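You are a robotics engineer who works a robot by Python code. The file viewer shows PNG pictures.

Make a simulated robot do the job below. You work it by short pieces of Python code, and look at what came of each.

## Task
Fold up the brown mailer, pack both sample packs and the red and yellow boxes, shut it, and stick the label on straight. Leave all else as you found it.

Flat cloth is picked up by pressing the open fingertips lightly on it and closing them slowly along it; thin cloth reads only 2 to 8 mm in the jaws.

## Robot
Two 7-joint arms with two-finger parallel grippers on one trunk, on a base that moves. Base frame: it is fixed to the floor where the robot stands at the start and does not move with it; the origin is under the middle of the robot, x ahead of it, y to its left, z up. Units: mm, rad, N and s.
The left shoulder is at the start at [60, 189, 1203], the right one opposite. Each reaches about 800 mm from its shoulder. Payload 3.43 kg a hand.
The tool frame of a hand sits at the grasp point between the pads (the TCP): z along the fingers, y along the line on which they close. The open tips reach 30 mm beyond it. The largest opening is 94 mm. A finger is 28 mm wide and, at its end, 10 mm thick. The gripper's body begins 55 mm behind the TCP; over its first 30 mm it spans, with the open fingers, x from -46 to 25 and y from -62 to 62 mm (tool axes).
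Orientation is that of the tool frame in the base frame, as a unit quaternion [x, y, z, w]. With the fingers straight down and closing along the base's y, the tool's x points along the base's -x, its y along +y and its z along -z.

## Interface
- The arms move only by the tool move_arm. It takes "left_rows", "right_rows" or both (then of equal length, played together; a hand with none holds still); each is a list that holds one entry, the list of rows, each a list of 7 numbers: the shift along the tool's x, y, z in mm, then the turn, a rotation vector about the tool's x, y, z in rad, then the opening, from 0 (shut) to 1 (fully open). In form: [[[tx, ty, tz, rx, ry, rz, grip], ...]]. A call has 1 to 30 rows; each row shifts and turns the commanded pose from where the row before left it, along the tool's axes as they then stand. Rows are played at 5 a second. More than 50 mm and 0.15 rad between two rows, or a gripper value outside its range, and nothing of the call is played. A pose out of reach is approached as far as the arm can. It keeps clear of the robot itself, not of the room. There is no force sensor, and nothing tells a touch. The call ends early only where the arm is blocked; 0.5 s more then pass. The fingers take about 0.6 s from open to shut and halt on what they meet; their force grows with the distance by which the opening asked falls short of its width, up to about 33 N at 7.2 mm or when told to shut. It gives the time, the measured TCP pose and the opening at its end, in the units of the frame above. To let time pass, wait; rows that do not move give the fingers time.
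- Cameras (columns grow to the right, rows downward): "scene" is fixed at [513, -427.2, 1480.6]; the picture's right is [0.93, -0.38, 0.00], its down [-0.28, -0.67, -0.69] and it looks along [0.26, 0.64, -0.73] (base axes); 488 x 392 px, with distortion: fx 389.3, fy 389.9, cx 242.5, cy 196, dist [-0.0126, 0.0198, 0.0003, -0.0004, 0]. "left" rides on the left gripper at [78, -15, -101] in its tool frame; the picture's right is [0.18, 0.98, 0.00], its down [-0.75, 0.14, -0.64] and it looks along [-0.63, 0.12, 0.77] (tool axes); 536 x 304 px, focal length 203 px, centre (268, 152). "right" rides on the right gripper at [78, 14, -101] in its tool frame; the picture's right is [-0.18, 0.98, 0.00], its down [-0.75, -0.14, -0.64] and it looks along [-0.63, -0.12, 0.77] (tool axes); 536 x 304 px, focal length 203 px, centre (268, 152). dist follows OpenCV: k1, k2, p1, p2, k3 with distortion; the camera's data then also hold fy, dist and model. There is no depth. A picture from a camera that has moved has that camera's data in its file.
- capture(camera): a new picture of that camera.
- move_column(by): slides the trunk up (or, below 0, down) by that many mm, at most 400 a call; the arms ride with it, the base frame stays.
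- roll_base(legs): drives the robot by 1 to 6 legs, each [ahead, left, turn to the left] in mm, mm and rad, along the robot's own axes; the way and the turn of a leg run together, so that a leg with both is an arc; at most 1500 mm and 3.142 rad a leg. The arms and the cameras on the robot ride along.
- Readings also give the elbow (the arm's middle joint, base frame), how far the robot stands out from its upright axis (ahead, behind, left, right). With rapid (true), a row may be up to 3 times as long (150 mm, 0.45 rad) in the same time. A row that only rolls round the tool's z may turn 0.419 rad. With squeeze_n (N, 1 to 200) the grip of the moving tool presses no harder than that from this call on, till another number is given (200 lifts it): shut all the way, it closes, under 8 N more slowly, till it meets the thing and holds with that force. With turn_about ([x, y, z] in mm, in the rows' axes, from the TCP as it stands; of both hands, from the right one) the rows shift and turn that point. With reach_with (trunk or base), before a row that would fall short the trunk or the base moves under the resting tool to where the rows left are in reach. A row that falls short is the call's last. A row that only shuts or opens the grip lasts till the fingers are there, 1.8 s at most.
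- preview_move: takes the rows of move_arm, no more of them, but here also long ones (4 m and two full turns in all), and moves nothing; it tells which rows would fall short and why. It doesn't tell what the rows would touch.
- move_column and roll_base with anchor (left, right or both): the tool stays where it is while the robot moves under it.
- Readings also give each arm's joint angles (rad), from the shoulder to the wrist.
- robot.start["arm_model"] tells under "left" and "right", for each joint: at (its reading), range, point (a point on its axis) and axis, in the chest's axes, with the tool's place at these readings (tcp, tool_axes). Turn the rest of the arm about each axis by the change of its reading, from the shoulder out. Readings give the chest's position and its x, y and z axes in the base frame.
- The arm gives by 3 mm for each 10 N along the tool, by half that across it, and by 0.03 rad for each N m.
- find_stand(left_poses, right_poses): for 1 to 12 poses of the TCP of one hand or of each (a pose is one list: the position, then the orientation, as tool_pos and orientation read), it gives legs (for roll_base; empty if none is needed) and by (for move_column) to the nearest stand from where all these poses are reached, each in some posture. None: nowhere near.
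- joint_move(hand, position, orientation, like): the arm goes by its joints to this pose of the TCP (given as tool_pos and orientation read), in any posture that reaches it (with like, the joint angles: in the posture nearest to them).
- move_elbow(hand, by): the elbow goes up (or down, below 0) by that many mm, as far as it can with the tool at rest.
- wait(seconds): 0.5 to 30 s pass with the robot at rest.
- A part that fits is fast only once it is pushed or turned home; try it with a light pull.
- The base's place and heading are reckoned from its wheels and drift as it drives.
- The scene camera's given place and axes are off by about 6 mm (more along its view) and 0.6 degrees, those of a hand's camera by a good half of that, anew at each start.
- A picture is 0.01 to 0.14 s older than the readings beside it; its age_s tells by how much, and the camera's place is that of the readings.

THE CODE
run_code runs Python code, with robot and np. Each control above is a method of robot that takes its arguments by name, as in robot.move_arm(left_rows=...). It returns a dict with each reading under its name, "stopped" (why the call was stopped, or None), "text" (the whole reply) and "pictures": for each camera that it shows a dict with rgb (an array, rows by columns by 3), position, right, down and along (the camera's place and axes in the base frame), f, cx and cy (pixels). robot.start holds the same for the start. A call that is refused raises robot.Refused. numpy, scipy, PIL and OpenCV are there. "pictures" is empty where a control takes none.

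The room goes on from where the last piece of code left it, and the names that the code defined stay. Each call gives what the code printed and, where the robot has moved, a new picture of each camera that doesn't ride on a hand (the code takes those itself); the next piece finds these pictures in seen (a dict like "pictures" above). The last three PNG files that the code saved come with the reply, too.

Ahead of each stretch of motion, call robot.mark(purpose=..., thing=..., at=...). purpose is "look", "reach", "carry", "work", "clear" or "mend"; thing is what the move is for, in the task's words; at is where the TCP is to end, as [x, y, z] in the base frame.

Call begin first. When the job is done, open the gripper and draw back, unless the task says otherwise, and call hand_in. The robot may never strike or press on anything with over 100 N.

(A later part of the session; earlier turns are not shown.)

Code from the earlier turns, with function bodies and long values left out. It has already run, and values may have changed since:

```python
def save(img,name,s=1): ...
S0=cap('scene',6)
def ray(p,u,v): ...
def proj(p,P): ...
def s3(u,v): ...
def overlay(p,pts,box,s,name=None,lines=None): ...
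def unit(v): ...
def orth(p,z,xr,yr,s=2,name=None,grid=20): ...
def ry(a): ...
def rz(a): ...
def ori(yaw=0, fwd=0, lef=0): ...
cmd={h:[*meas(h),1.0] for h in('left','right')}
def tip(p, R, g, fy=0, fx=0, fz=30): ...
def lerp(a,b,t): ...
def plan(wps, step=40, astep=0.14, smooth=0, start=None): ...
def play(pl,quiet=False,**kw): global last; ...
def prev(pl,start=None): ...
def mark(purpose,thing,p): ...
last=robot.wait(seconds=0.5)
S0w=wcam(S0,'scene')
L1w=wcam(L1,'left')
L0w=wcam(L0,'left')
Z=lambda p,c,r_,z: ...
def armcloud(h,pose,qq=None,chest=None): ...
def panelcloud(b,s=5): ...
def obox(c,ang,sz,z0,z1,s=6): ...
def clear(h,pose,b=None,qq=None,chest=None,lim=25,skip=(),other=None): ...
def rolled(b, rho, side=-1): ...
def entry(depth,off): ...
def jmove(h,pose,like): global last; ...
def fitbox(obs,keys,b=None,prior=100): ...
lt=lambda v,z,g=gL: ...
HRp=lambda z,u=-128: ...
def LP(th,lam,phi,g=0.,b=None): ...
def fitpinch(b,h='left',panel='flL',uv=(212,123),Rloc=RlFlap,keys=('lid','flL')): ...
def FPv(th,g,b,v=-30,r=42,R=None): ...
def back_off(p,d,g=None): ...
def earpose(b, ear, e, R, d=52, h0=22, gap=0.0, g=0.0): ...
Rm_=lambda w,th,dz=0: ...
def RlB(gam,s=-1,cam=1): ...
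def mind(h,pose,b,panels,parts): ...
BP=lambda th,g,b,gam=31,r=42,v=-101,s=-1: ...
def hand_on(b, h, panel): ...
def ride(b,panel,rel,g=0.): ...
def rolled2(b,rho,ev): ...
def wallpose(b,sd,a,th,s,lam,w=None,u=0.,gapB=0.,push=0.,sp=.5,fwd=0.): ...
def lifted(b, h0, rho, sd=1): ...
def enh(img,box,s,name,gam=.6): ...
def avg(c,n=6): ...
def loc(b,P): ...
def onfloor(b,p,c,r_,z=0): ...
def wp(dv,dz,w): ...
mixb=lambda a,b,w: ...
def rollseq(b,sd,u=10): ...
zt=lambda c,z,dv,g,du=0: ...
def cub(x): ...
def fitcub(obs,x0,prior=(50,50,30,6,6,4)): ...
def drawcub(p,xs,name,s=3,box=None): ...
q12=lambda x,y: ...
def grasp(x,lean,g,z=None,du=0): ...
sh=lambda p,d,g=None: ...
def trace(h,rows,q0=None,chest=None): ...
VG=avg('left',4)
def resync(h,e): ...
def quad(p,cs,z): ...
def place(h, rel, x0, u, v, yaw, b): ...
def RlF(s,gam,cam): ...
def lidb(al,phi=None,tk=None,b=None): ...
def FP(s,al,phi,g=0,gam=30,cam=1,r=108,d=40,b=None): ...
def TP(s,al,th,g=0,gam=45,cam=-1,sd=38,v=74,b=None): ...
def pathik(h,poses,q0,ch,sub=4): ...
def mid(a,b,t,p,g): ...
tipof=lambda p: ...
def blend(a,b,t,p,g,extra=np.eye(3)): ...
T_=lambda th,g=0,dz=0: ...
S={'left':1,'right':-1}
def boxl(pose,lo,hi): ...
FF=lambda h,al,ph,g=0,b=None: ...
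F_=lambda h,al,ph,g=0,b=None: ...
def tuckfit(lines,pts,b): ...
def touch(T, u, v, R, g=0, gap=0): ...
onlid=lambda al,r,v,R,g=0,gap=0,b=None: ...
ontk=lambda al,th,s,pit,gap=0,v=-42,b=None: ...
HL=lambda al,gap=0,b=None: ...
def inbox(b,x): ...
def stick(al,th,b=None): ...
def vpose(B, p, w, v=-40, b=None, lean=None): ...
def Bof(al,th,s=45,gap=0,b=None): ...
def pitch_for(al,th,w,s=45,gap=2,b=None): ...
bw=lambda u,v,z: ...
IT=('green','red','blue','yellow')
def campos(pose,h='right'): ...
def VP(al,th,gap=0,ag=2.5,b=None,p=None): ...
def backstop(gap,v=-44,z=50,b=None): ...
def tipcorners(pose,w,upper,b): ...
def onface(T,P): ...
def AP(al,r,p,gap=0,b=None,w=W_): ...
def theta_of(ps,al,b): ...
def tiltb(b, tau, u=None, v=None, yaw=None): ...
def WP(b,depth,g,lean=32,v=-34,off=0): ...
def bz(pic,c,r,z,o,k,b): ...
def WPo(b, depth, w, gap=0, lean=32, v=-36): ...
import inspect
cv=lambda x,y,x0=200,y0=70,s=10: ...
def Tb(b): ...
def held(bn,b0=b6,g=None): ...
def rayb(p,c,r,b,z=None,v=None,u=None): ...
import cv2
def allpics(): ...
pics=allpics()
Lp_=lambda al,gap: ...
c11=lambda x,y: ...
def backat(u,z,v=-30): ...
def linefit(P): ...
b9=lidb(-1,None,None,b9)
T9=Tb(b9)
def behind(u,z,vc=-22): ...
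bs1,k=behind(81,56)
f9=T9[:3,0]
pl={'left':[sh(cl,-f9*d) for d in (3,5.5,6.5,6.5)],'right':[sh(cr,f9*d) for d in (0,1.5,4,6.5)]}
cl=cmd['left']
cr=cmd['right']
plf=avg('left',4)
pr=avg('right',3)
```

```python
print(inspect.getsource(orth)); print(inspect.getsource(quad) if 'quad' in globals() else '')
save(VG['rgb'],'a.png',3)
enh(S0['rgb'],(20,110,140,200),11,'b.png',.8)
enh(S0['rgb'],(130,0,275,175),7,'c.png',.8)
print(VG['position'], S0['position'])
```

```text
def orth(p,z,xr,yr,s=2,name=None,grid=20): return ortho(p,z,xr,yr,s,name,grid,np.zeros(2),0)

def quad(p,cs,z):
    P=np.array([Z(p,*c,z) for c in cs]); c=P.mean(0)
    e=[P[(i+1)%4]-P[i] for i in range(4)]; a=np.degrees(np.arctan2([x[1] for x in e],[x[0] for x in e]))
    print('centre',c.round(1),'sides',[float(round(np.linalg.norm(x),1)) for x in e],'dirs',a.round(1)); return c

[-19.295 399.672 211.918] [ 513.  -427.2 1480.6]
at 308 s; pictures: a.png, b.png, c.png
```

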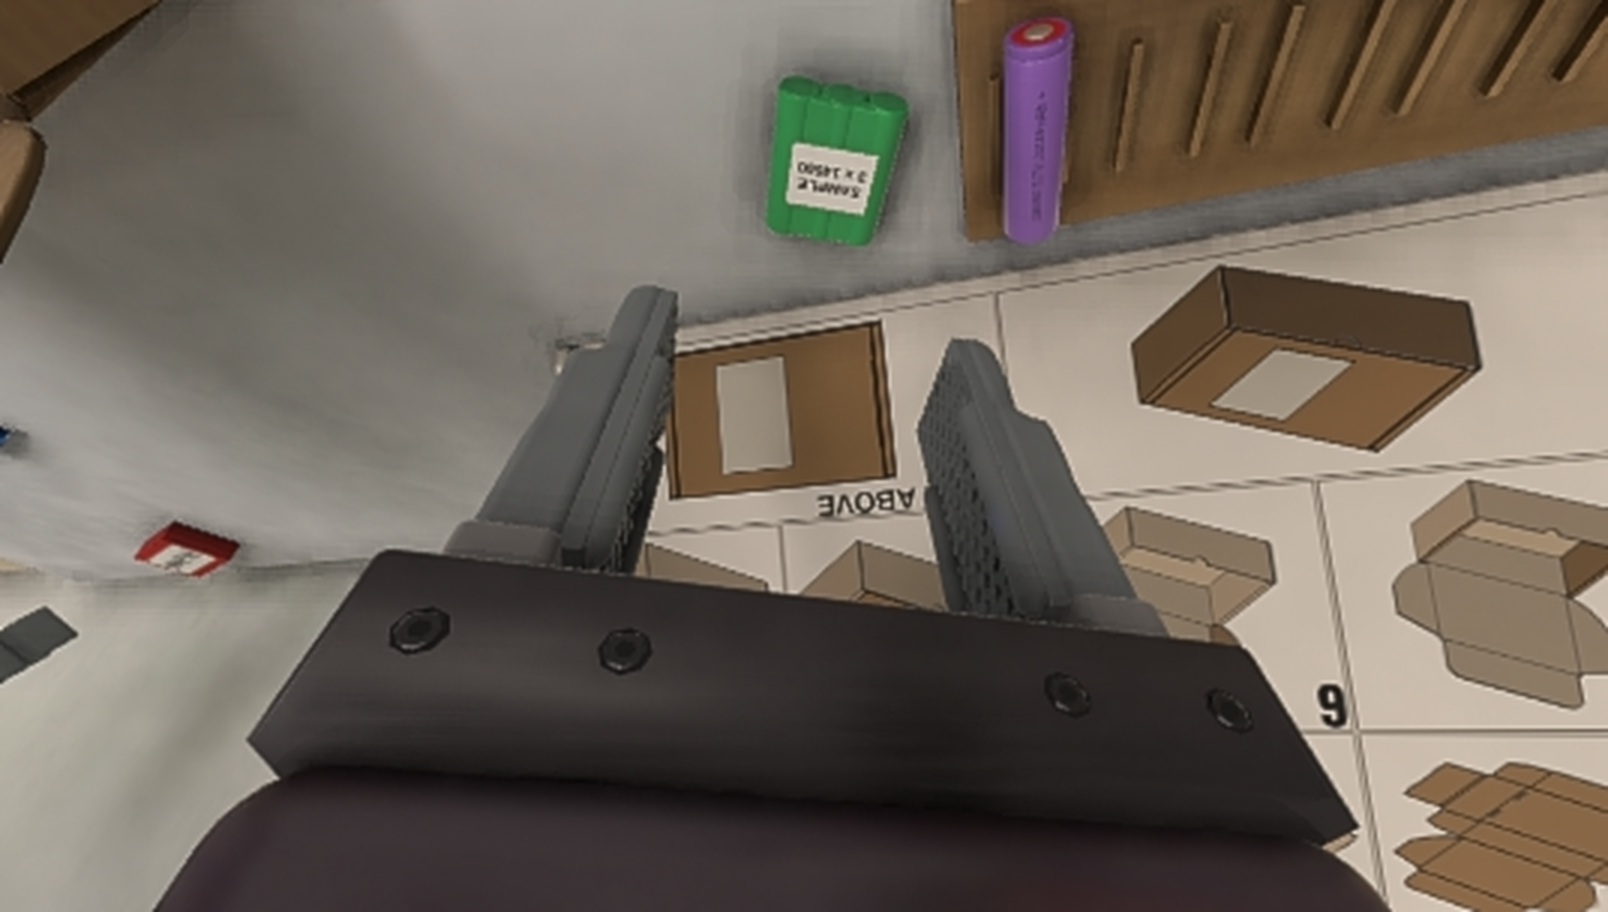

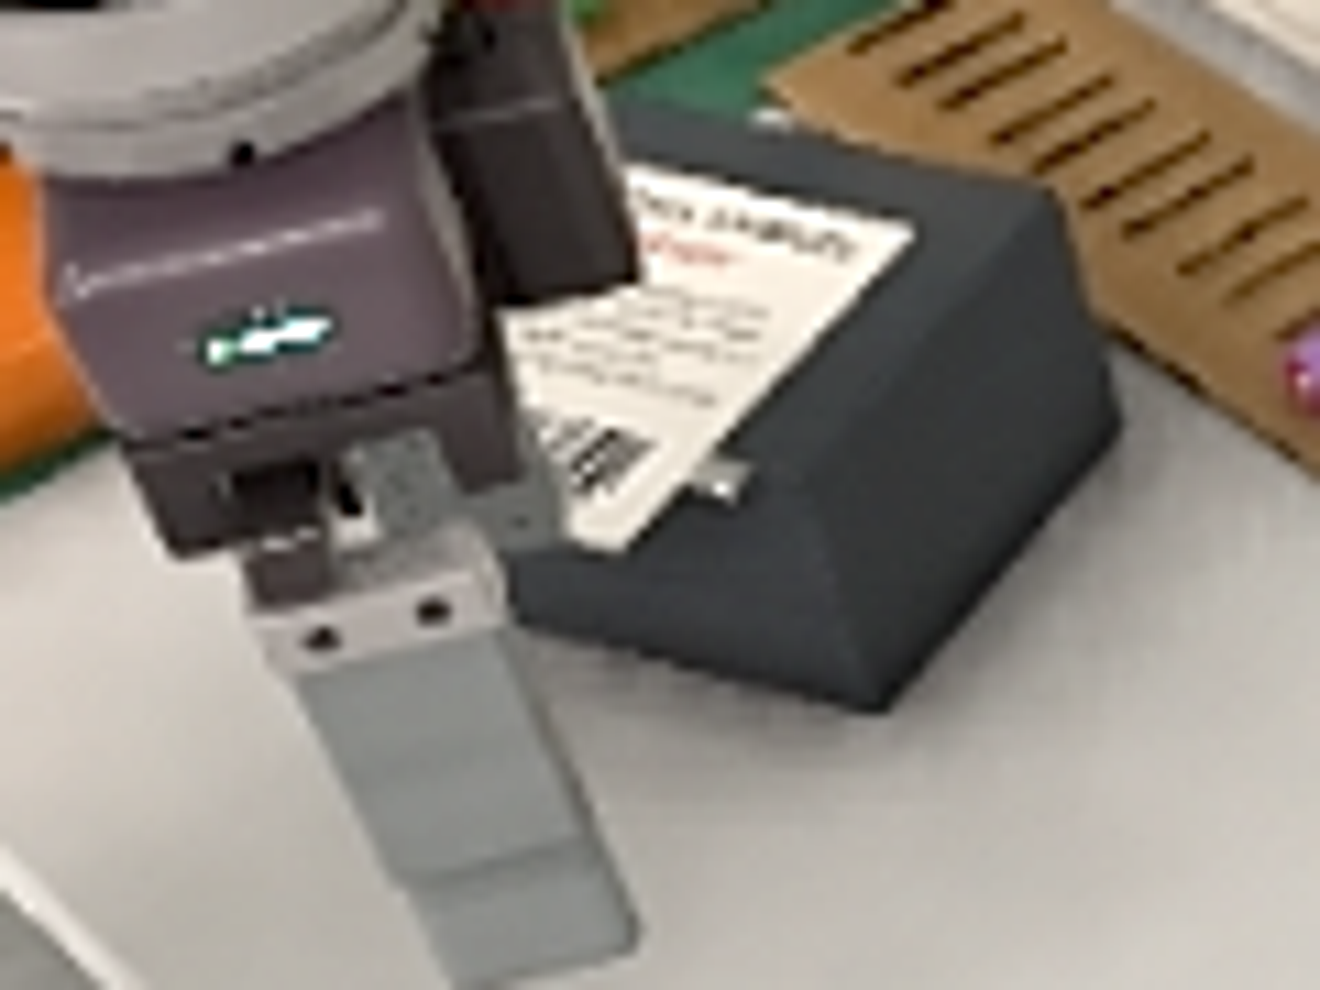

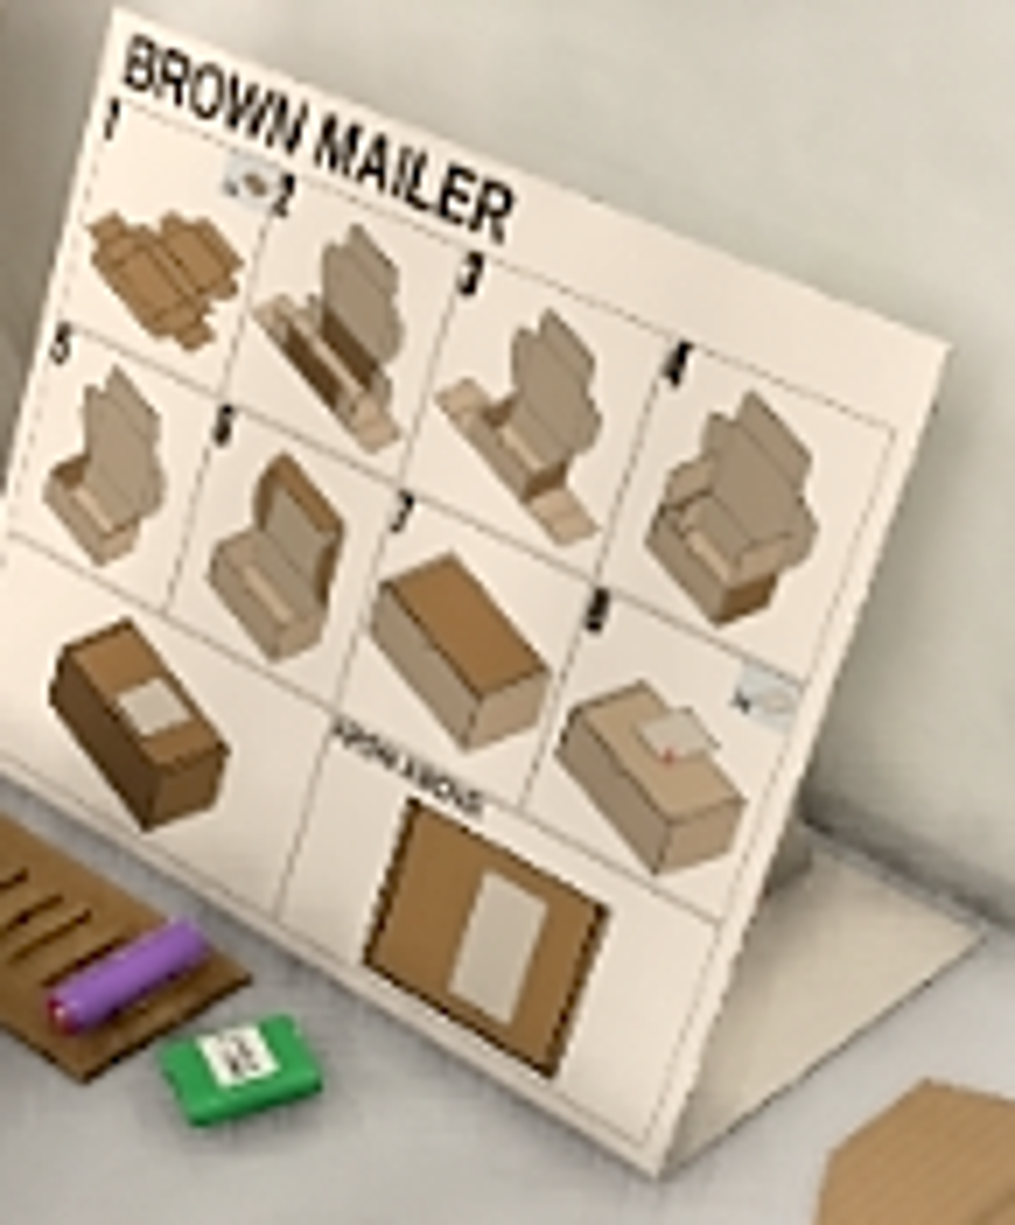

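```python
enh(VG['rgb'],(210,98,310,176),13,'a.png',.8)
sc=avg('scene',6)
enh(S0['rgb'],(176,108,224,160),20,'b.png',.8)
# rectify the label in the stored pictures that show it
for k,p in pics.items():
    try:
        c=np.ravel(proj(p,np.array([-60,485,73.])))
        d=(np.array([-60,485,73.])-p['position'])@p['along']
        if 0<c[0]<p['rgb'].shape[1] and 0<c[1]<p['rgb'].shape[0] and d>0: print(k,c.round(0),round(d),np.round(p['position']))
    except Exception as e: pass
```

```text
seen.scene [  8. 334.] 1452 [ 513. -427. 1481.]
p.seen.scene [  8. 334.] 1452 [ 513. -427. 1481.]
p.pics.seen.scene [  8. 334.] 1452 [ 513. -427. 1481.]
S0 [  8. 334.] 1452 [ 513. -427. 1481.]
S1 [  8. 334.] 1452 [ 513. -427. 1481.]
P.scene [ 77. 141.] 946 [-353. -304.  677.]
P.right [190. 184.] 525 [-78. -78. 149.]
Sx [ 77. 141.] 946 [-353. -304.  677.]
Vs [ 77. 141.] 946 [-353. -304.  677.]
s [ 77. 141.] 946 [-353. -304.  677.]
Sp [ 77. 141.] 946 [-353. -304.  677.]
VA.right [276. 221.] 632 [-125. -179.  102.]
Rb_ [253. 210.] 657 [-201. -183.  132.]
S0w [ 77. 141.] 946 [-353. -304.  677.]
L1w [517. 100.] 259 [-118.  152.  315.]
L0w [454. 114.] 272 [-259.  284.  315.]
Sl [ 77. 141.] 946 [-353. -304.  677.]
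VS [ 77. 141.] 946 [-353. -304.  677.]
cam [196. 115.] 550 [-96. -89. 214.]
S_ [ 77. 141.] 946 [-353. -304.  677.]
sc [ 77. 141.] 946 [-353. -304.  677.]
PK.scene [ 77. 141.] 946 [-353. -304.  677.]
pr [202. 219.] 483 [-19. -26. 216.]
ps_ [ 77. 141.] 946 [-353. -304.  677.]
pr0 [173. 190.] 515 [-135.  -82.  139.]
pr1 [174. 192.] 514 [-134.  -82.  130.]
prA [176. 192.] 512 [-129.  -78.  132.]
p2 [  8. 334.] 1452 [ 513. -427. 1481.]
at 308 s; pictures: a.png, b.png
```

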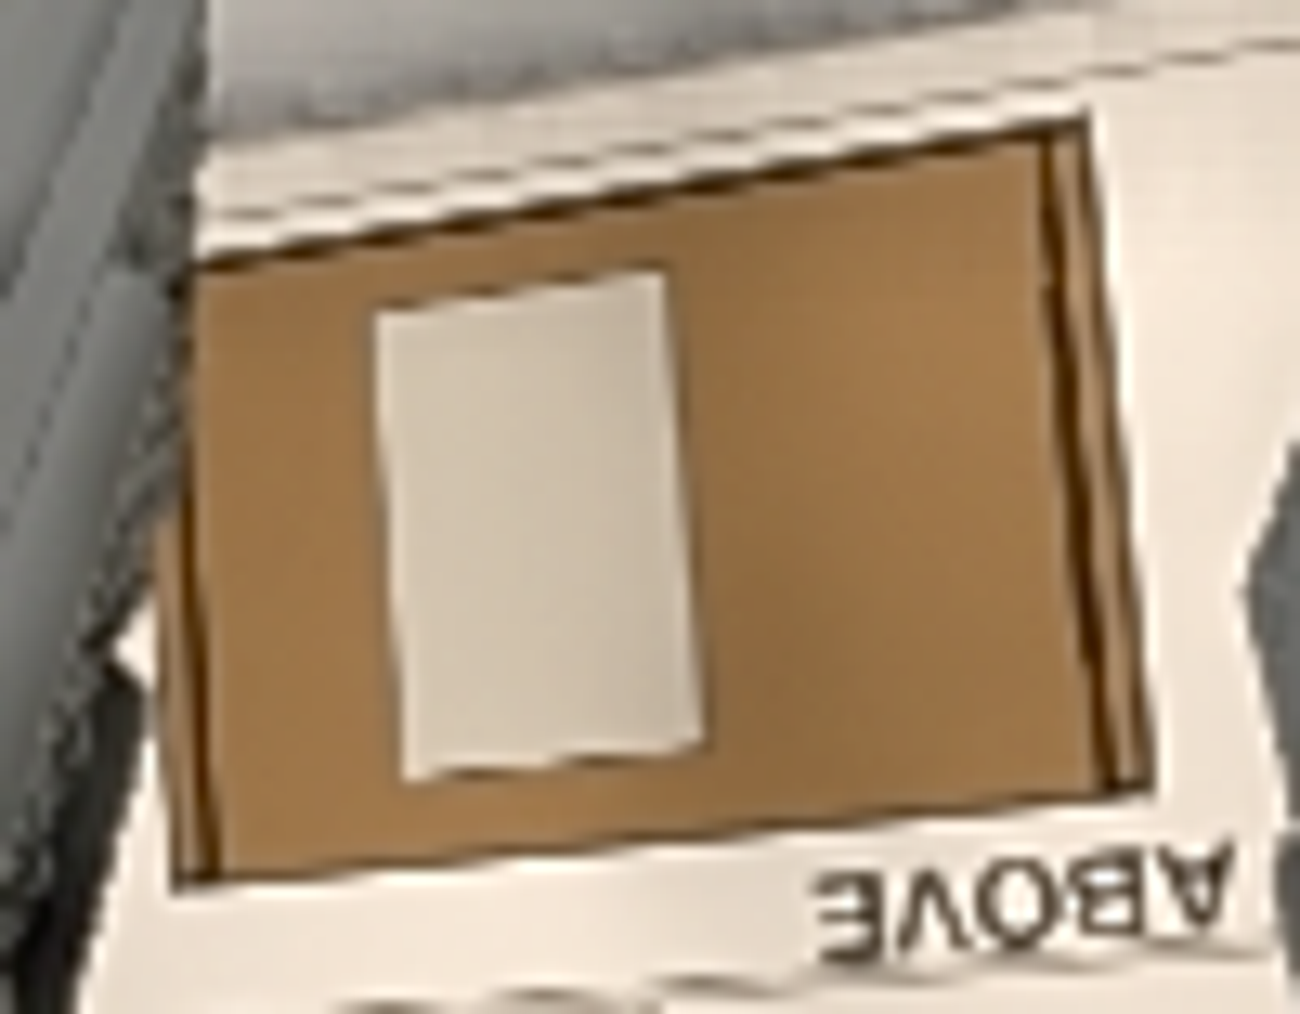

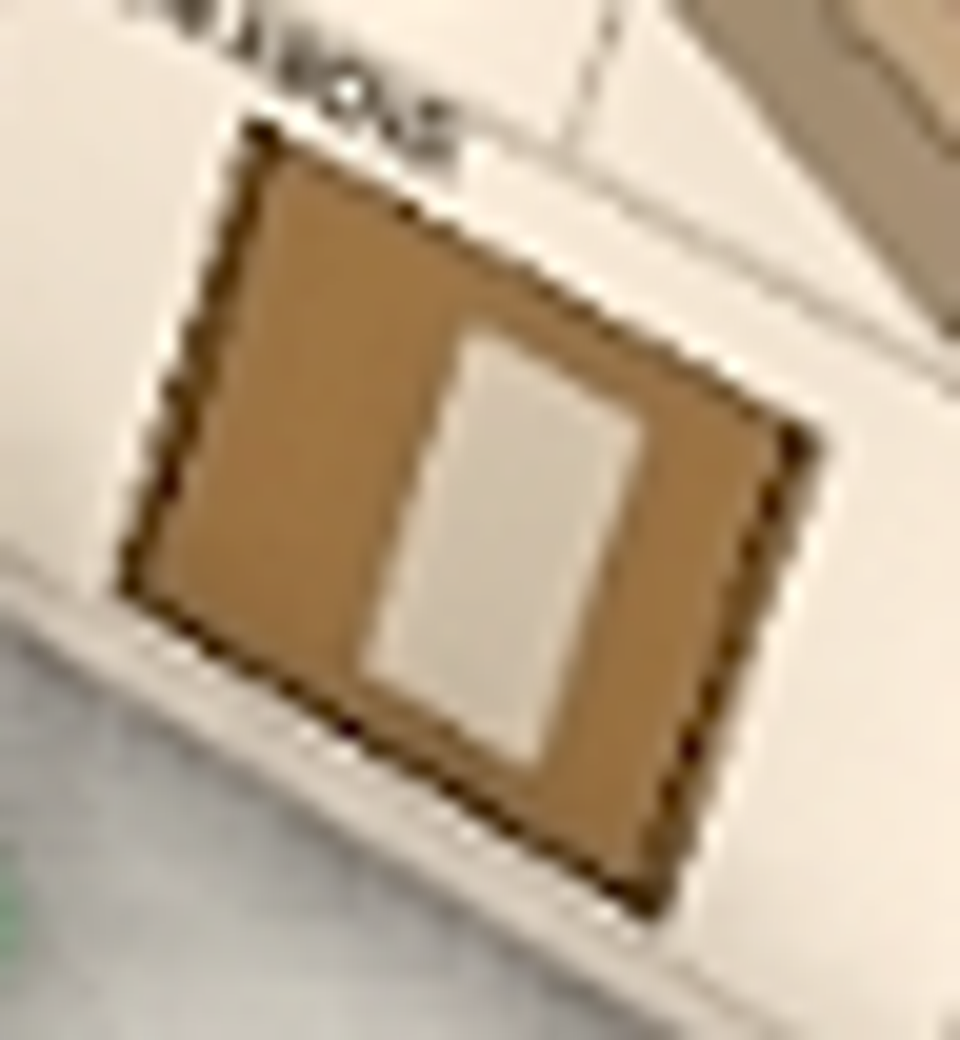

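```python
def hom(src,lab):
    dst=np.float32([[-78,120],[78,120],[78,-120],[-78,-120]])
    H=cv2.getPerspectiveTransform(np.float32(src),dst); L=cv2.perspectiveTransform(np.float32([lab]),H)[0]; print(L.round(1),L.mean(0).round(1))
hom([(1087,116),(1150,790),(175,888),(141,272)],[(668,267),(708,745),(402,783),(371,308)])
hom([(118,590),(250,120),(820,437),(660,918)],[(355,678),(468,318),(648,418),(535,780)])
enh(L1w['rgb'],(446,40,536,150),9,'a.png',.7); enh(L0w['rgb'],(390,50,536,170),8,'b.png',.7)
enh(S0w['rgb'],(40,110,130,185),14,'c.png',.7)
```

```text
[[-58.1  17.7]
 [ 57.1  18.5]
 [ 58.2 -58.5]
 [-59.5 -58.7]] [ -0.6 -20.2]
[[-62.1  18.5]
 [ 57.1  16.9]
 [ 57.4 -58.6]
 [-60.4 -59.5]] [ -2.  -20.6]
at 308 s; pictures: a.png, b.png, c.png
```

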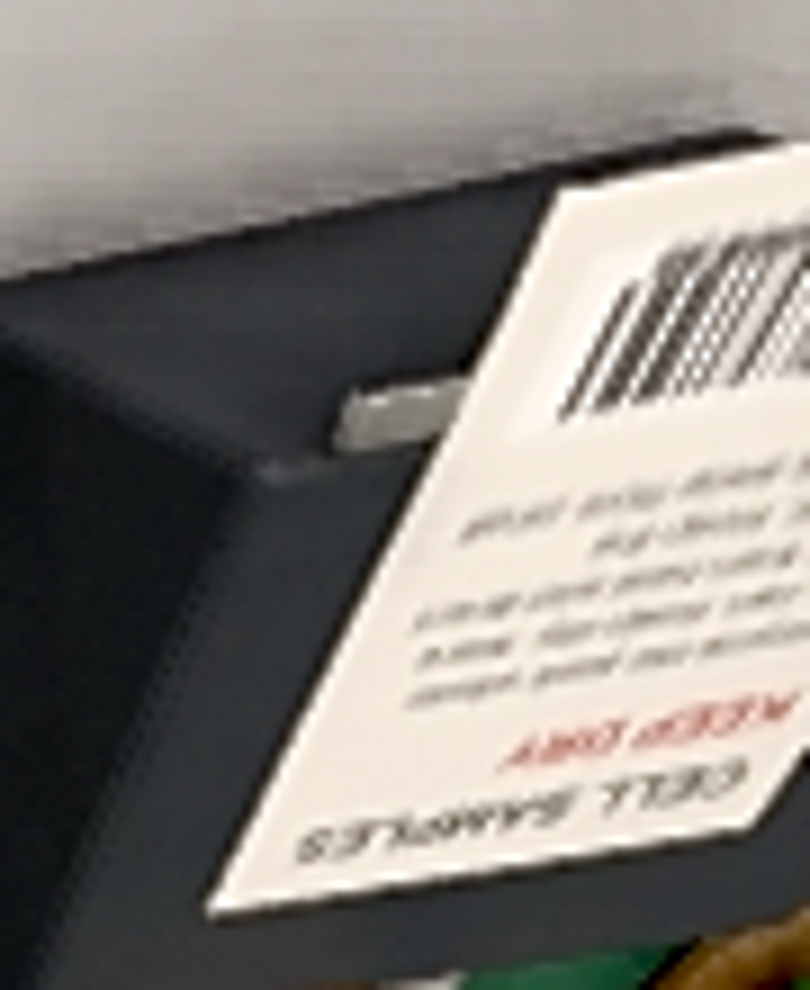

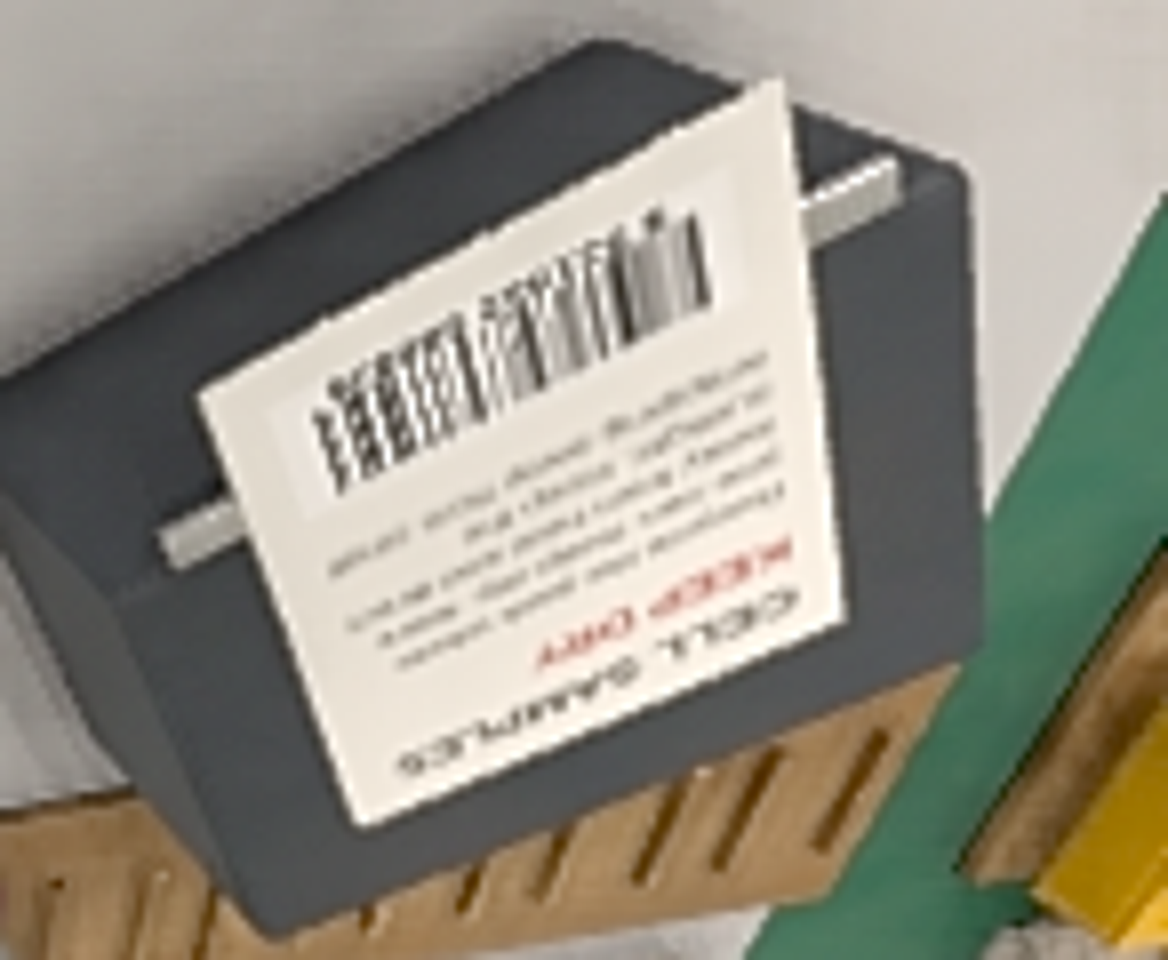

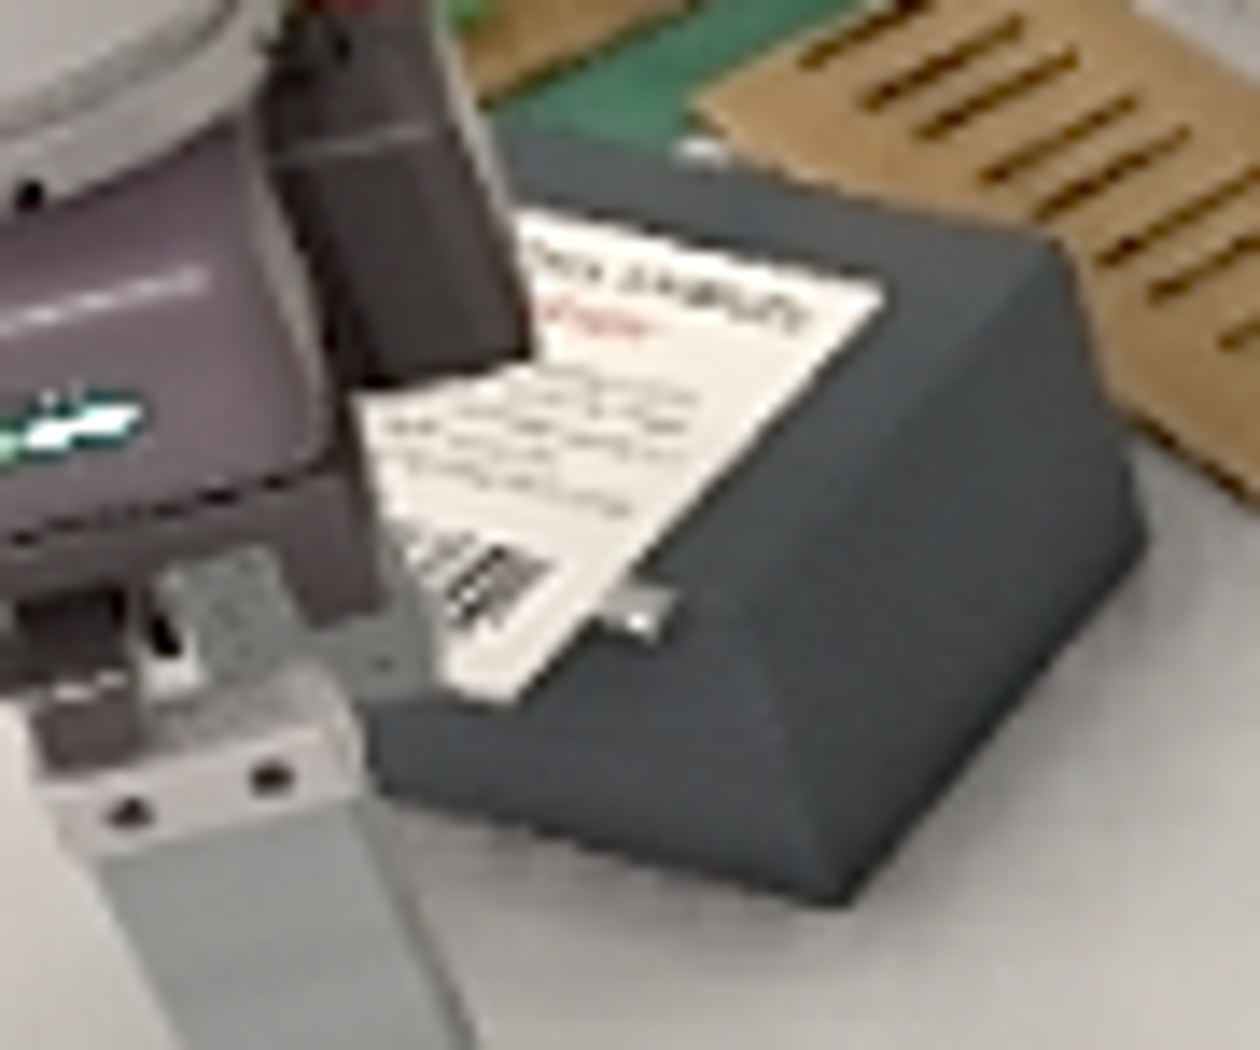

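```python
def tri(obs):
    A=np.zeros((3,3)); B=np.zeros(3); rs=[]
    for p,c in obs:
        o,d=ray(p,*s3(*c)); d=d/np.linalg.norm(d); M=np.eye(3)-np.outer(d,d); w=1/np.linalg.norm(o-[-60,480,70])**2; A+=M*w; B+=M@o*w; rs.append((o,d))
    X=np.linalg.solve(A,B); return X,[round(float(np.linalg.norm(np.cross(X-o,d))),1) for o,d in rs]
a0=lambda x,y:(L0w,cv(x,y,390,50,8)); a1_=lambda x,y:(L1w,cv(x,y,446,40,9)); s0=lambda x,y:(S0w,cv(x,y,40,110,14))
LC={}
for nm,o in dict(NR=[a0(197,395),a1_(560,188),s0(510,705)],FR=[a0(362,828),a1_(207,917),s0(885,292)],FL=[a0(847,620),a1_(755,828)],barN=[a0(163,533),a1_(352,397),s0(652,632)],barF=[a0(183,570),a1_(337,450),s0(682,597)],topNR=[a0(112,603),a1_(252,472),s0(735,628)],topFR=[a0(272,940),s0(1060,240)],botNR=[a0(0,385),s0(840,910)]).items():
    X,e=tri(o); LC[nm]=X; print(nm,X.round(1),e)
for z in (70,73,76): 
    P_=[Z(L0w,*cv(x,y,390,50,8),z) for x,y in [(197,395),(362,828),(847,620),(780,78)]]; print(z,np.round(P_,1)); quad(L0w,[cv(x,y,390,50,8) for x,y in [(197,395),(362,828),(847,620),(780,78)]],z)
print(robot.start['arm_model']['left'])
```

```text
NR [-98.4 430.4  72.8] [0.2, 0.1, 1.9]
FR [  8.5 476.4  73.1] [0.1, 0.5, 2.2]
FL [-22.3 545.6  74.6] [0.3, 0.4]
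barN [-70.3 431.1  69.5] [0.2, 0.1, 2.0]
barF [-63.3 434.   71.3] [0.6, 0.5, 1.7]
topNR [-59.2 423.5  71.4] [0.2, 0.5, 4.5]
topFR [ 37.5 465.9  72.3] [0.1, 1.1]
botNR [-52.2 444.1 -17.9] [0.1, 0.8]
70 [[ -96.3  432.2   70. ]
 [  11.8  478.7   70. ]
 [ -18.1  550.2   70. ]
 [-126.   503.5   70. ]]
centre [-57.2 491.2  70. ] sides [117.6, 77.5, 117.5, 77.2] dirs [  23.3  112.7 -156.6  -67.4]
73 [[ -98.3  430.4   73. ]
 [   8.4  476.3   73. ]
 [ -21.1  546.9   73. ]
 [-127.6  500.8   73. ]]
centre [-59.6 488.6  73. ] sides [116.2, 76.6, 116.1, 76.2] dirs [  23.3  112.7 -156.6  -67.4]
76 [[-100.3  428.6   76. ]
 [   5.1  473.9   76. ]
 [ -24.   543.7   76. ]
 [-129.2  498.1   76. ]]
centre [-62.1 486.1  76. ] sides [114.7, 75.6, 114.6, 75.3] dirs [  23.3  112.7 -156.6  -67.4]
{'at': [-0.10175, 0.36861, 0.39392, 1.85267, -0.00017, 0.52604, 0.10175], 'range': [[-2.25147, 2.25147], [-0.31416, 2.70526], [-0.45379, 1.65806], [0.03491, 2.56563], [-2.86234, 2.86234], [-2.00713, 0.95993], [-3.00197, 3.00197]], 'point': [[58.5, 188.9, -99.5], [58.3, 188.9, 0.5], [115.0, 183.1, 148.7], [248.9, 169.4, 239.7], [322.1, 161.9, 182.4], [414.3, 152.5, 23.5], [414.4, 152.5, -46.5]], 'axis': [[-0.0014, 0.0, 1.0], [0.1015, 0.9948, 0.0001], [0.1015, 0.9948, 0.0001], [0.1015, 0.9948, 0.0001], [-0.5011, 0.051, 0.8639], [0.1017, 0.9948, 0.0002], [-0.0018, 0.0, 1.0]], 'slides': [False, False, False, False, False, False, False], 'tcp': [414.6, 152.5, -181.5], 'tool_axes': [[-1.0, 0.0, -0.0018], [0.0, 1.0, 0.0], [0.0018, 0.0, -1.0]]}
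at 308 s; pictures: none, as the robot has not moved
```

```python
LY=23.1; LN=np.array([-113,465.6,73.]); la=rz(LY)@[1,0,0]
def RLb(yaw,pitch):  # hand forward, jaws vertical, tool y up, camera on the left; pitch>0 points down
    return rz(yaw)@ry(pitch)@np.array([[0,0,1.],[1,0,0],[0,1,0]])
print(np.linalg.det(RLb(0,0)),RLb(0,0))
grasp=tip(LN+la*20,RLb(LY,0),.3); preL=tip(LN-la*30+[0,0,4],RLb(LY,3),.3)
lay=tip((T9@[-38,-20.4,86,1])[:3],RLb(-6.2,8),0)
cl=cmd['left']
w1=sh(cl,[4,8,60]); 
w2=blend(cl,preL,.35,[-30,200,170],0.1); w3=blend(cl,preL,.7,[-120,350,150],.25); w4=tip(LN-la*62+[0,-8,26],RLb(LY-6,12),.3)
way=[cl,w1,w2,w3,w4,preL,grasp,sh(grasp,-la*30+[0,0,50]),blend(grasp,lay,.5,[-110,280,150],0),sh(lay,[0,0,30]),lay]
ch=S['chest'] if isinstance(S,dict) and 'chest' in S else None
qs,es=pathik('left',way,last['left_joint angles'],None)
for a,q_,e in zip(way,qs,es): print(tipof(a).round(0),q_.round(2),round(e,1),clear('left',a,b9,qq=q_,skip=IT,lim=25))
for nm,c in dict(tray_nr=(38,143),tray_fr=(12,118),mat=(0,163),mat2=(55,135)).items(): print(nm,Z(S0w,c[0]*3,c[1]*3,10).round(0))
```

```text
1.0 [[0. 0. 1.]
 [1. 0. 0.]
 [0. 1. 0.]]
[49. 44. 62.] [-0.19  1.5  -0.02  0.7  -2.49 -0.93  1.42] 0.0 finger-back 9, finger-lid 9
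[ 53.  52. 122.] [-0.17  1.34 -0.01  0.82 -2.51 -0.97  1.44] 0.0 
[-30. 200. 170.] [-0.06  0.04  1.3   1.19 -1.76 -0.18  0.45] 0.0 
[-120.  350.  150.] [ 0.26 -0.11  1.64  1.56 -0.09 -1.01 -1.46] 0.0 
[-170.  433.   99.] [ 0.7   0.55  1.64  1.22 -0.39 -1.61 -1.68] 0.0 
[-141.  454.   77.] [ 0.56  0.88  1.55  0.91 -0.16 -1.72 -1.6 ] 0.0 
[-95. 473.  73.] [ 0.53  1.01  1.42  0.78 -0.12 -1.64 -1.58] 0.0 finger-stand 15, finger-label 14, body-table 11
[-122.  462.  123.] [ 0.55  0.71  1.56  1.02 -0.14 -1.71 -1.59] 0.0 finger-label 24
[-110.  280.  150.] [-0.13  0.45  1.63  1.27  0.28 -1.71 -1.52] 0.0 
[-90.  85. 116.] [-0.7   0.65  1.45  1.07  0.59 -1.45 -1.56] 0.0 
[-90.  85.  86.] [-0.7   0.8   1.42  0.96  0.59 -1.47 -1.55] 0.0 finger-front 5, finger-lid 4, finger-tuck 5
tray_nr [-103.  642.   10.]
tray_fr [-95. 801.  10.]
mat [-207.  640.   10.]
mat2 [-55. 639.  10.]
at 308 s; pictures: none, as the robot has not moved
```

```python
def Rzx(z,x):
    z=unit(z); x=unit(np.array(x,float)-z*(np.array(x,float)@z)); return np.c_[x,np.cross(z,x),z]
cl=cmd['left']; cr=cmd['right']
preL=tip(LN-la*22,RLb(LY,0),.34)
w1=sh(cl,[3,6,55])
w2=tip([-5,150,150],Rzx([.3,-.66,-.68],[.15,.75,-.65]),0.05)
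w3=tip([-75,270,155],Rzx([.75,-.47,-.46],[.4,.88,-.25]),.15)
w4=tip([-150,390,125],Rzx([.97,.05,-.24],[-.05,1,0]),.3)
w5=tip(LN-la*58+[0,-2,10],RLb(LY-2,3),.34)
RR=rz(84)@ori(0,30); hovR=tip((T9@[30,-78,148,1])[:3],RR,0)
r1=sh(cr,[-2,-2,35]); r2=lerp(sh(cr,[0,0,70]),hovR,.25); r3=lerp(sh(cr,[0,0,70]),hovR,.55); r4=lerp(sh(cr,[0,0,70]),hovR,.85)
pl=plan({'left':[w1,w2,w3,w4,w5,preL],'right':[r1,r2,r3,r4,lerp(r4,hovR,.8),hovR]},step=42,astep=.135,smooth=2); r=prev(pl)
qs,es=pathik('left',[cl]+pl['left'],last['left_joint angles'],None); qr,er=pathik('right',[cr]+pl['right'],last['right_joint angles'],None)
for a,b_,q_,q2 in zip(pl['left'],pl['right'],qs[1:],qr[1:]): print(tipof(a).round(0),q_[4:].round(2),tipof(b_).round(0),q2[4:].round(2),clear('left',a,b9,qq=q_,skip=IT,lim=25,other=armcloud('right',b_,q2)),'|',clear('right',b_,b9,skip=IT,lim=12))
```

```text
17 rows: every row is in reach
[ 49.  52. 102.] [-2.47 -0.92  1.38] [-147.   96.   96.] [-1.24 -0.5   0.08]  | 
[ 35.  80. 125.] [-2.27 -0.78  1.06] [-139.   91.  116.] [-1.37 -0.49  0.2 ]  | 
[ 16. 113. 137.] [-1.99 -0.72  0.66] [-129.   85.  128.] [-1.5  -0.49  0.32]  | 
[ -2. 144. 144.] [-1.74 -0.71  0.26] [-119.   79.  136.] [-1.62 -0.49  0.42]  | 
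[-18. 173. 148.] [-1.53 -0.72 -0.08] [-111.   74.  141.] [-1.71 -0.5   0.51]  | 
[-32. 198. 151.] [-1.36 -0.75 -0.39] [-103.   69.  143.] [-1.78 -0.51  0.57]  | 
[-45. 220. 152.] [-1.21 -0.81 -0.67] [-97.  65. 143.] [-1.84 -0.52  0.62]  | 
[-59. 244. 151.] [-1.08 -0.89 -0.92] [-89.  60. 144.] [-1.9  -0.54  0.67]  | 
[-75. 270. 150.] [-0.97 -0.98 -1.14] [-82.  55. 144.] [-1.96 -0.56  0.72]  | 
[-91. 297. 146.] [-0.88 -1.09 -1.32] [-74.  50. 145.] [-2.02 -0.58  0.78]  | 
[-107.  323.  141.] [-0.8  -1.2  -1.47] [-66.  45. 145.] [-2.08 -0.6   0.83]  | 
[-123.  349.  134.] [-0.72 -1.32 -1.58] [-59.  40. 146.] [-2.13 -0.62  0.88]  | 
[-138.  374.  126.] [-0.65 -1.44 -1.65] [-51.  35. 146.] [-2.18 -0.65  0.92]  | 
[-150.  397.  116.] [-0.57 -1.55 -1.7 ] [-45.  30. 147.] [-2.22 -0.67  0.95]  | 
[-158.  417.  103.] [-0.46 -1.67 -1.7 ] [-39.  27. 147.] [-2.25 -0.69  0.98]  | 
[-160.  437.   87.] [-0.31 -1.76 -1.65] [-34.  23. 148.] [-2.28 -0.71  1.01]  | 
[-133.  457.   73.] [-0.16 -1.75 -1.6 ] [-29.  20. 148.] [-2.3  -0.73  1.03] body-table 13 |
at 308 s; pictures: scene
```

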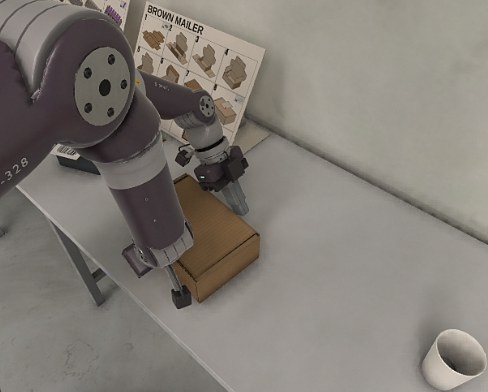

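```python
n=len(pl['left']); pl['left']=[sh(a,np.array([0,0,3.])*(i+1)/n) for i,a in enumerate(pl['left'])]
mark('reach','label',pl['left'][-1][0]); play(pl)
plf=avg('left',4); pr=avg('right',6); sc=avg('scene',4)
save(plf['rgb'],'left.png',3); save(pr['rgb'],'right.png',3)
enh(sc['rgb'],(0,105,130,215),10,'s.png',.8)
```

```text
left tcp [-161.9  447.1   76. ] err [-1.1  1.9  0. ] rot [0.1 0.2 0.2] w 31.9 q [ 0.56  1.    1.4   0.99 -0.16 -1.81 -1.61]
right tcp [-33.5   2.1 175.6] err [-3.  -2.9  1.6] rot [-0.2  0.3  0.1] w 0.0 q [-0.03  0.95  0.01  1.57 -2.31 -0.73  1.03]
at 312 s; pictures: scene, left.png, right.png, s.png
```

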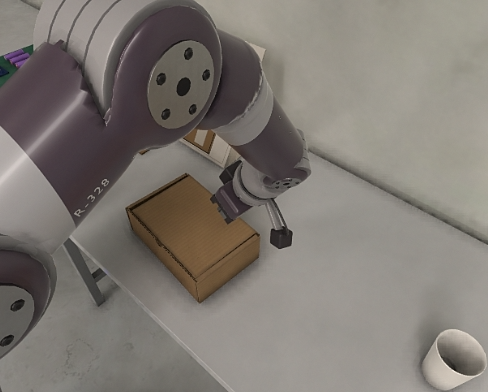

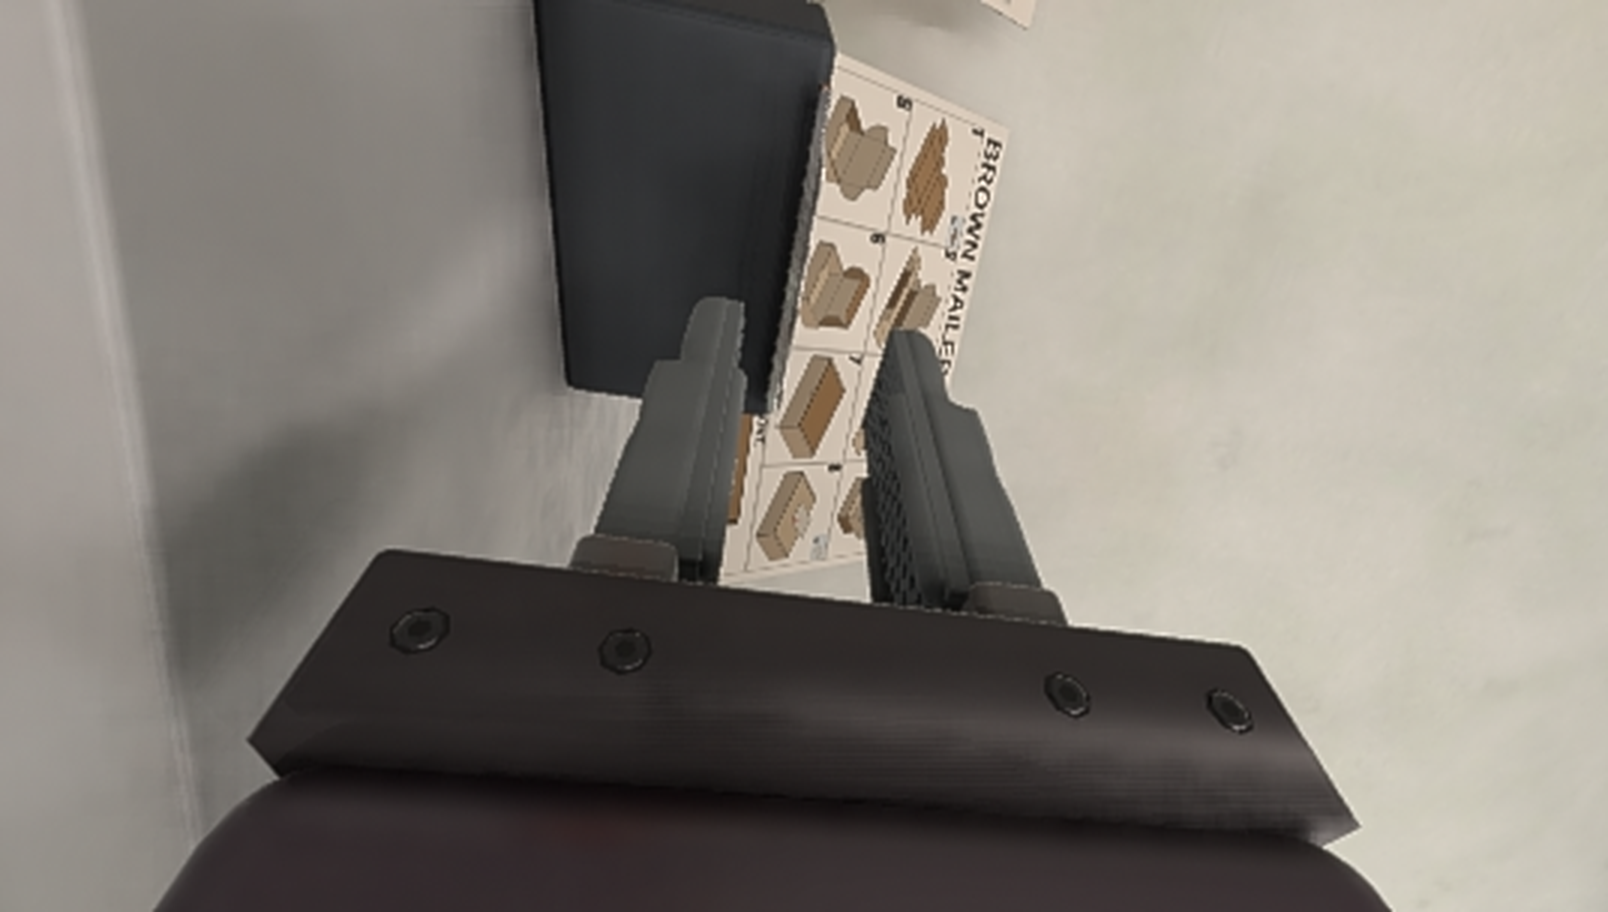

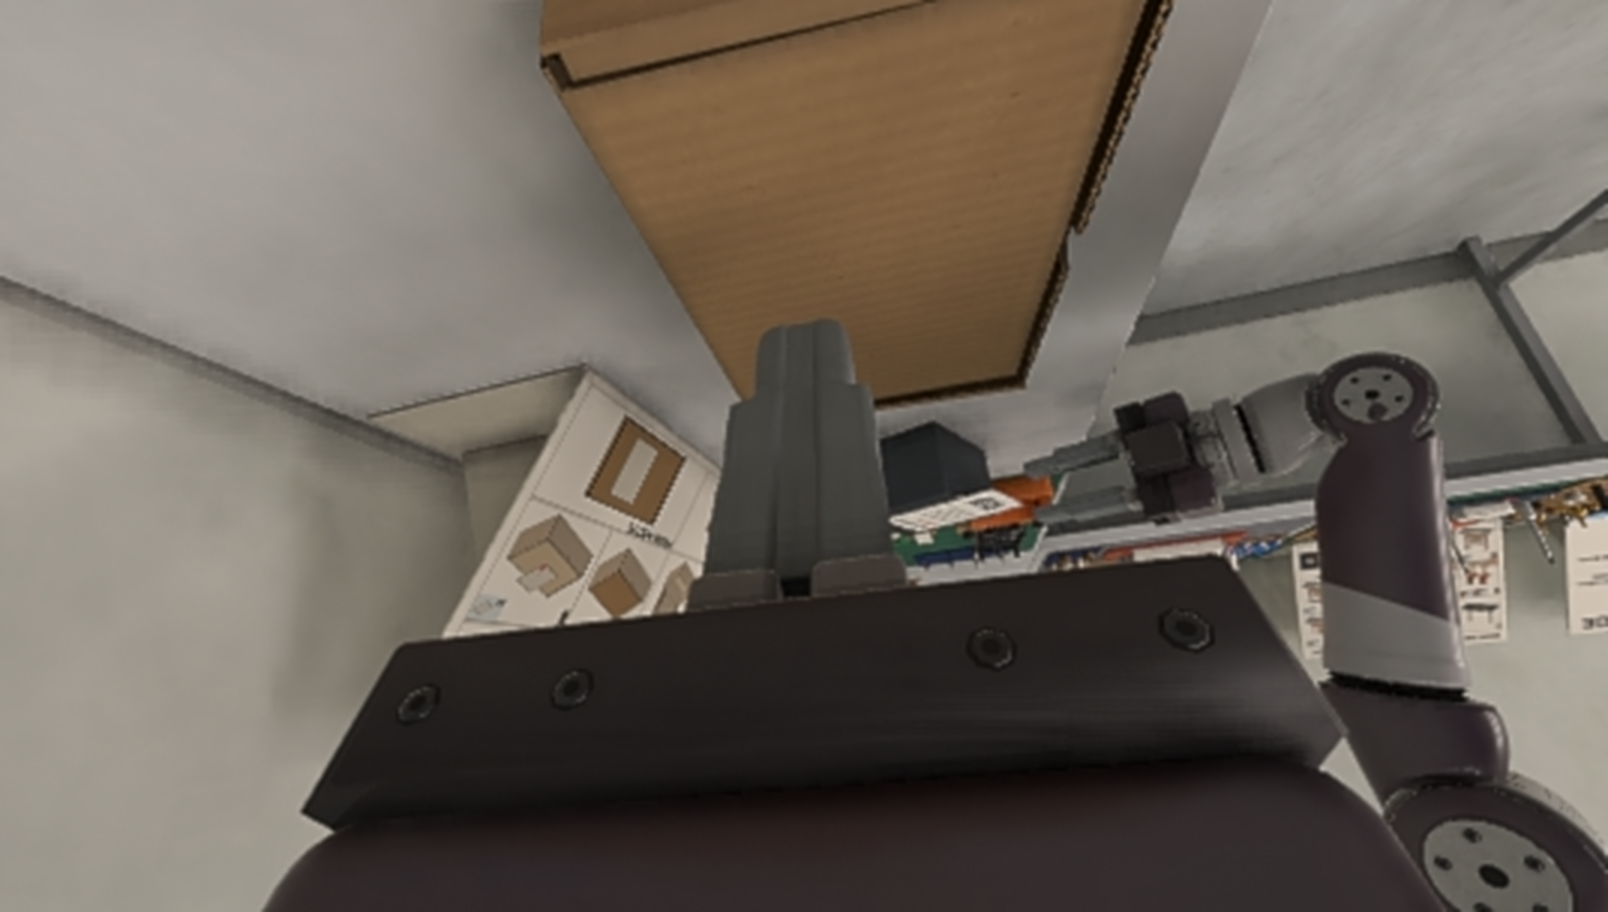

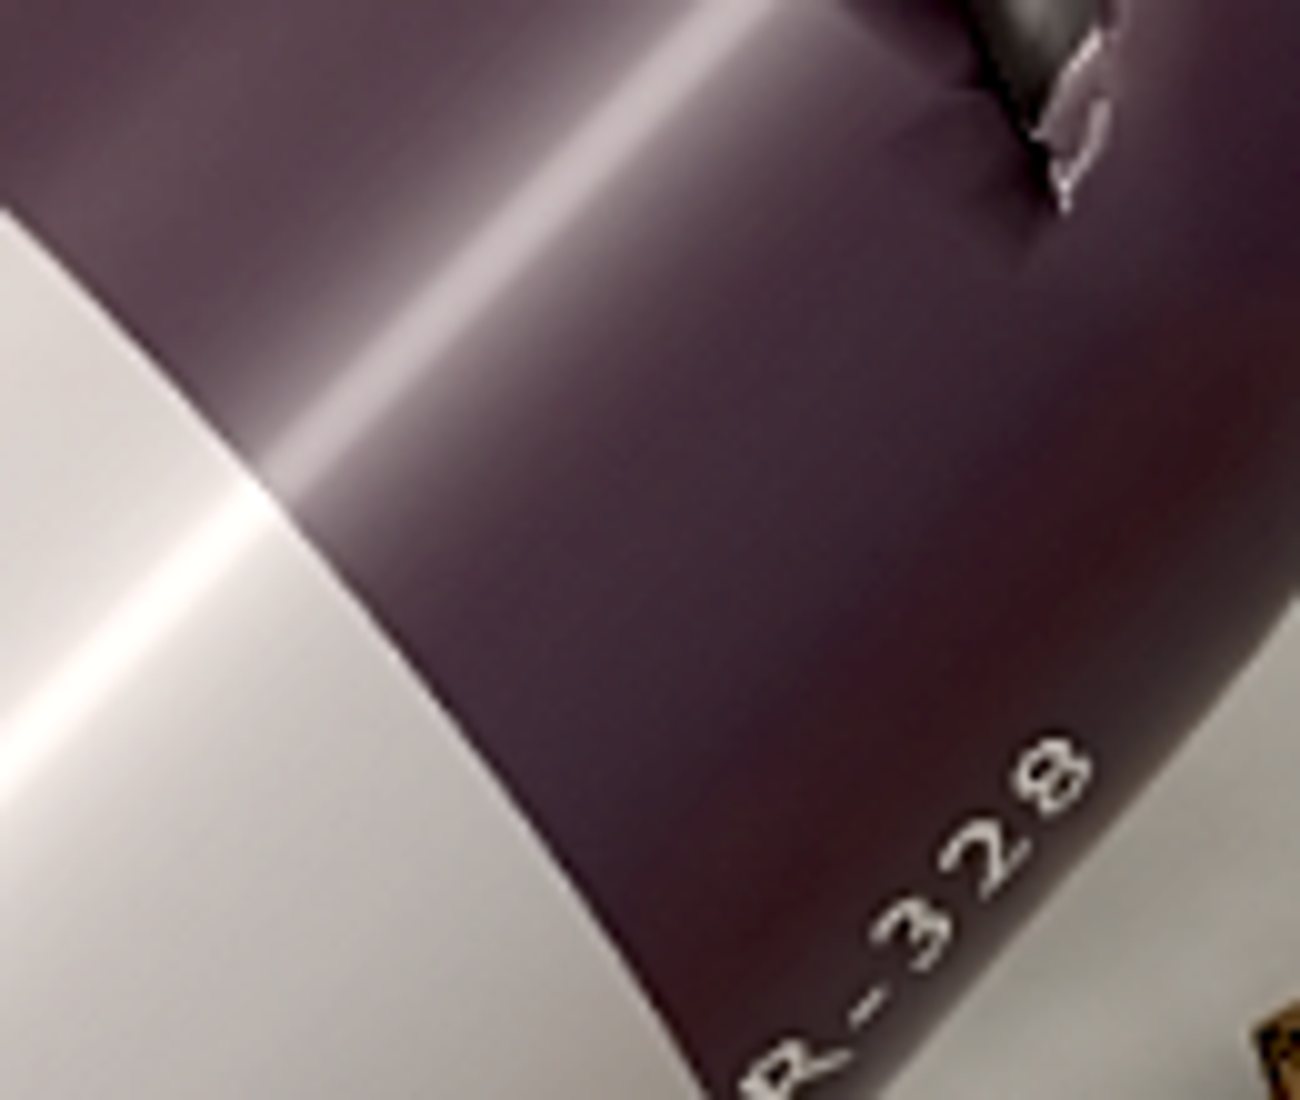

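```python
enh(plf['rgb'],(230,10,320,150),8,'a.png',.6)
NR=np.array([-98.3,430.4,73]); NL=np.array([-127.6,500.8,73]); bn=np.array([-70.3,431.1,69.5]); lv=rz(LY)@[0,1,0]
pts=np.array([NR,NL,NR+la*26,NL+la*26,bn,bn+lv*98,[-59.2,423.5,71.4]])
print([np.ravel(proj(plf,p)).round(1) for p in pts])
overlay(plf,pts,(230,10,320,150),8,'b.png')
enh(pr['rgb'],(285,130,395,185),12,'c.png',.7)
print(plf['position'])
```

```text
[array([259.8, 147.1]), array([275.8,  63.5]), array([260.6, 131.6]), array([274.9,  53.7]), array([255.9, 139.1]), array([273.4,  37.3]), array([256.5, 143.5])]
[-283.088  480.334   59.909]
at 312 s; pictures: a.png, b.png, c.png
```

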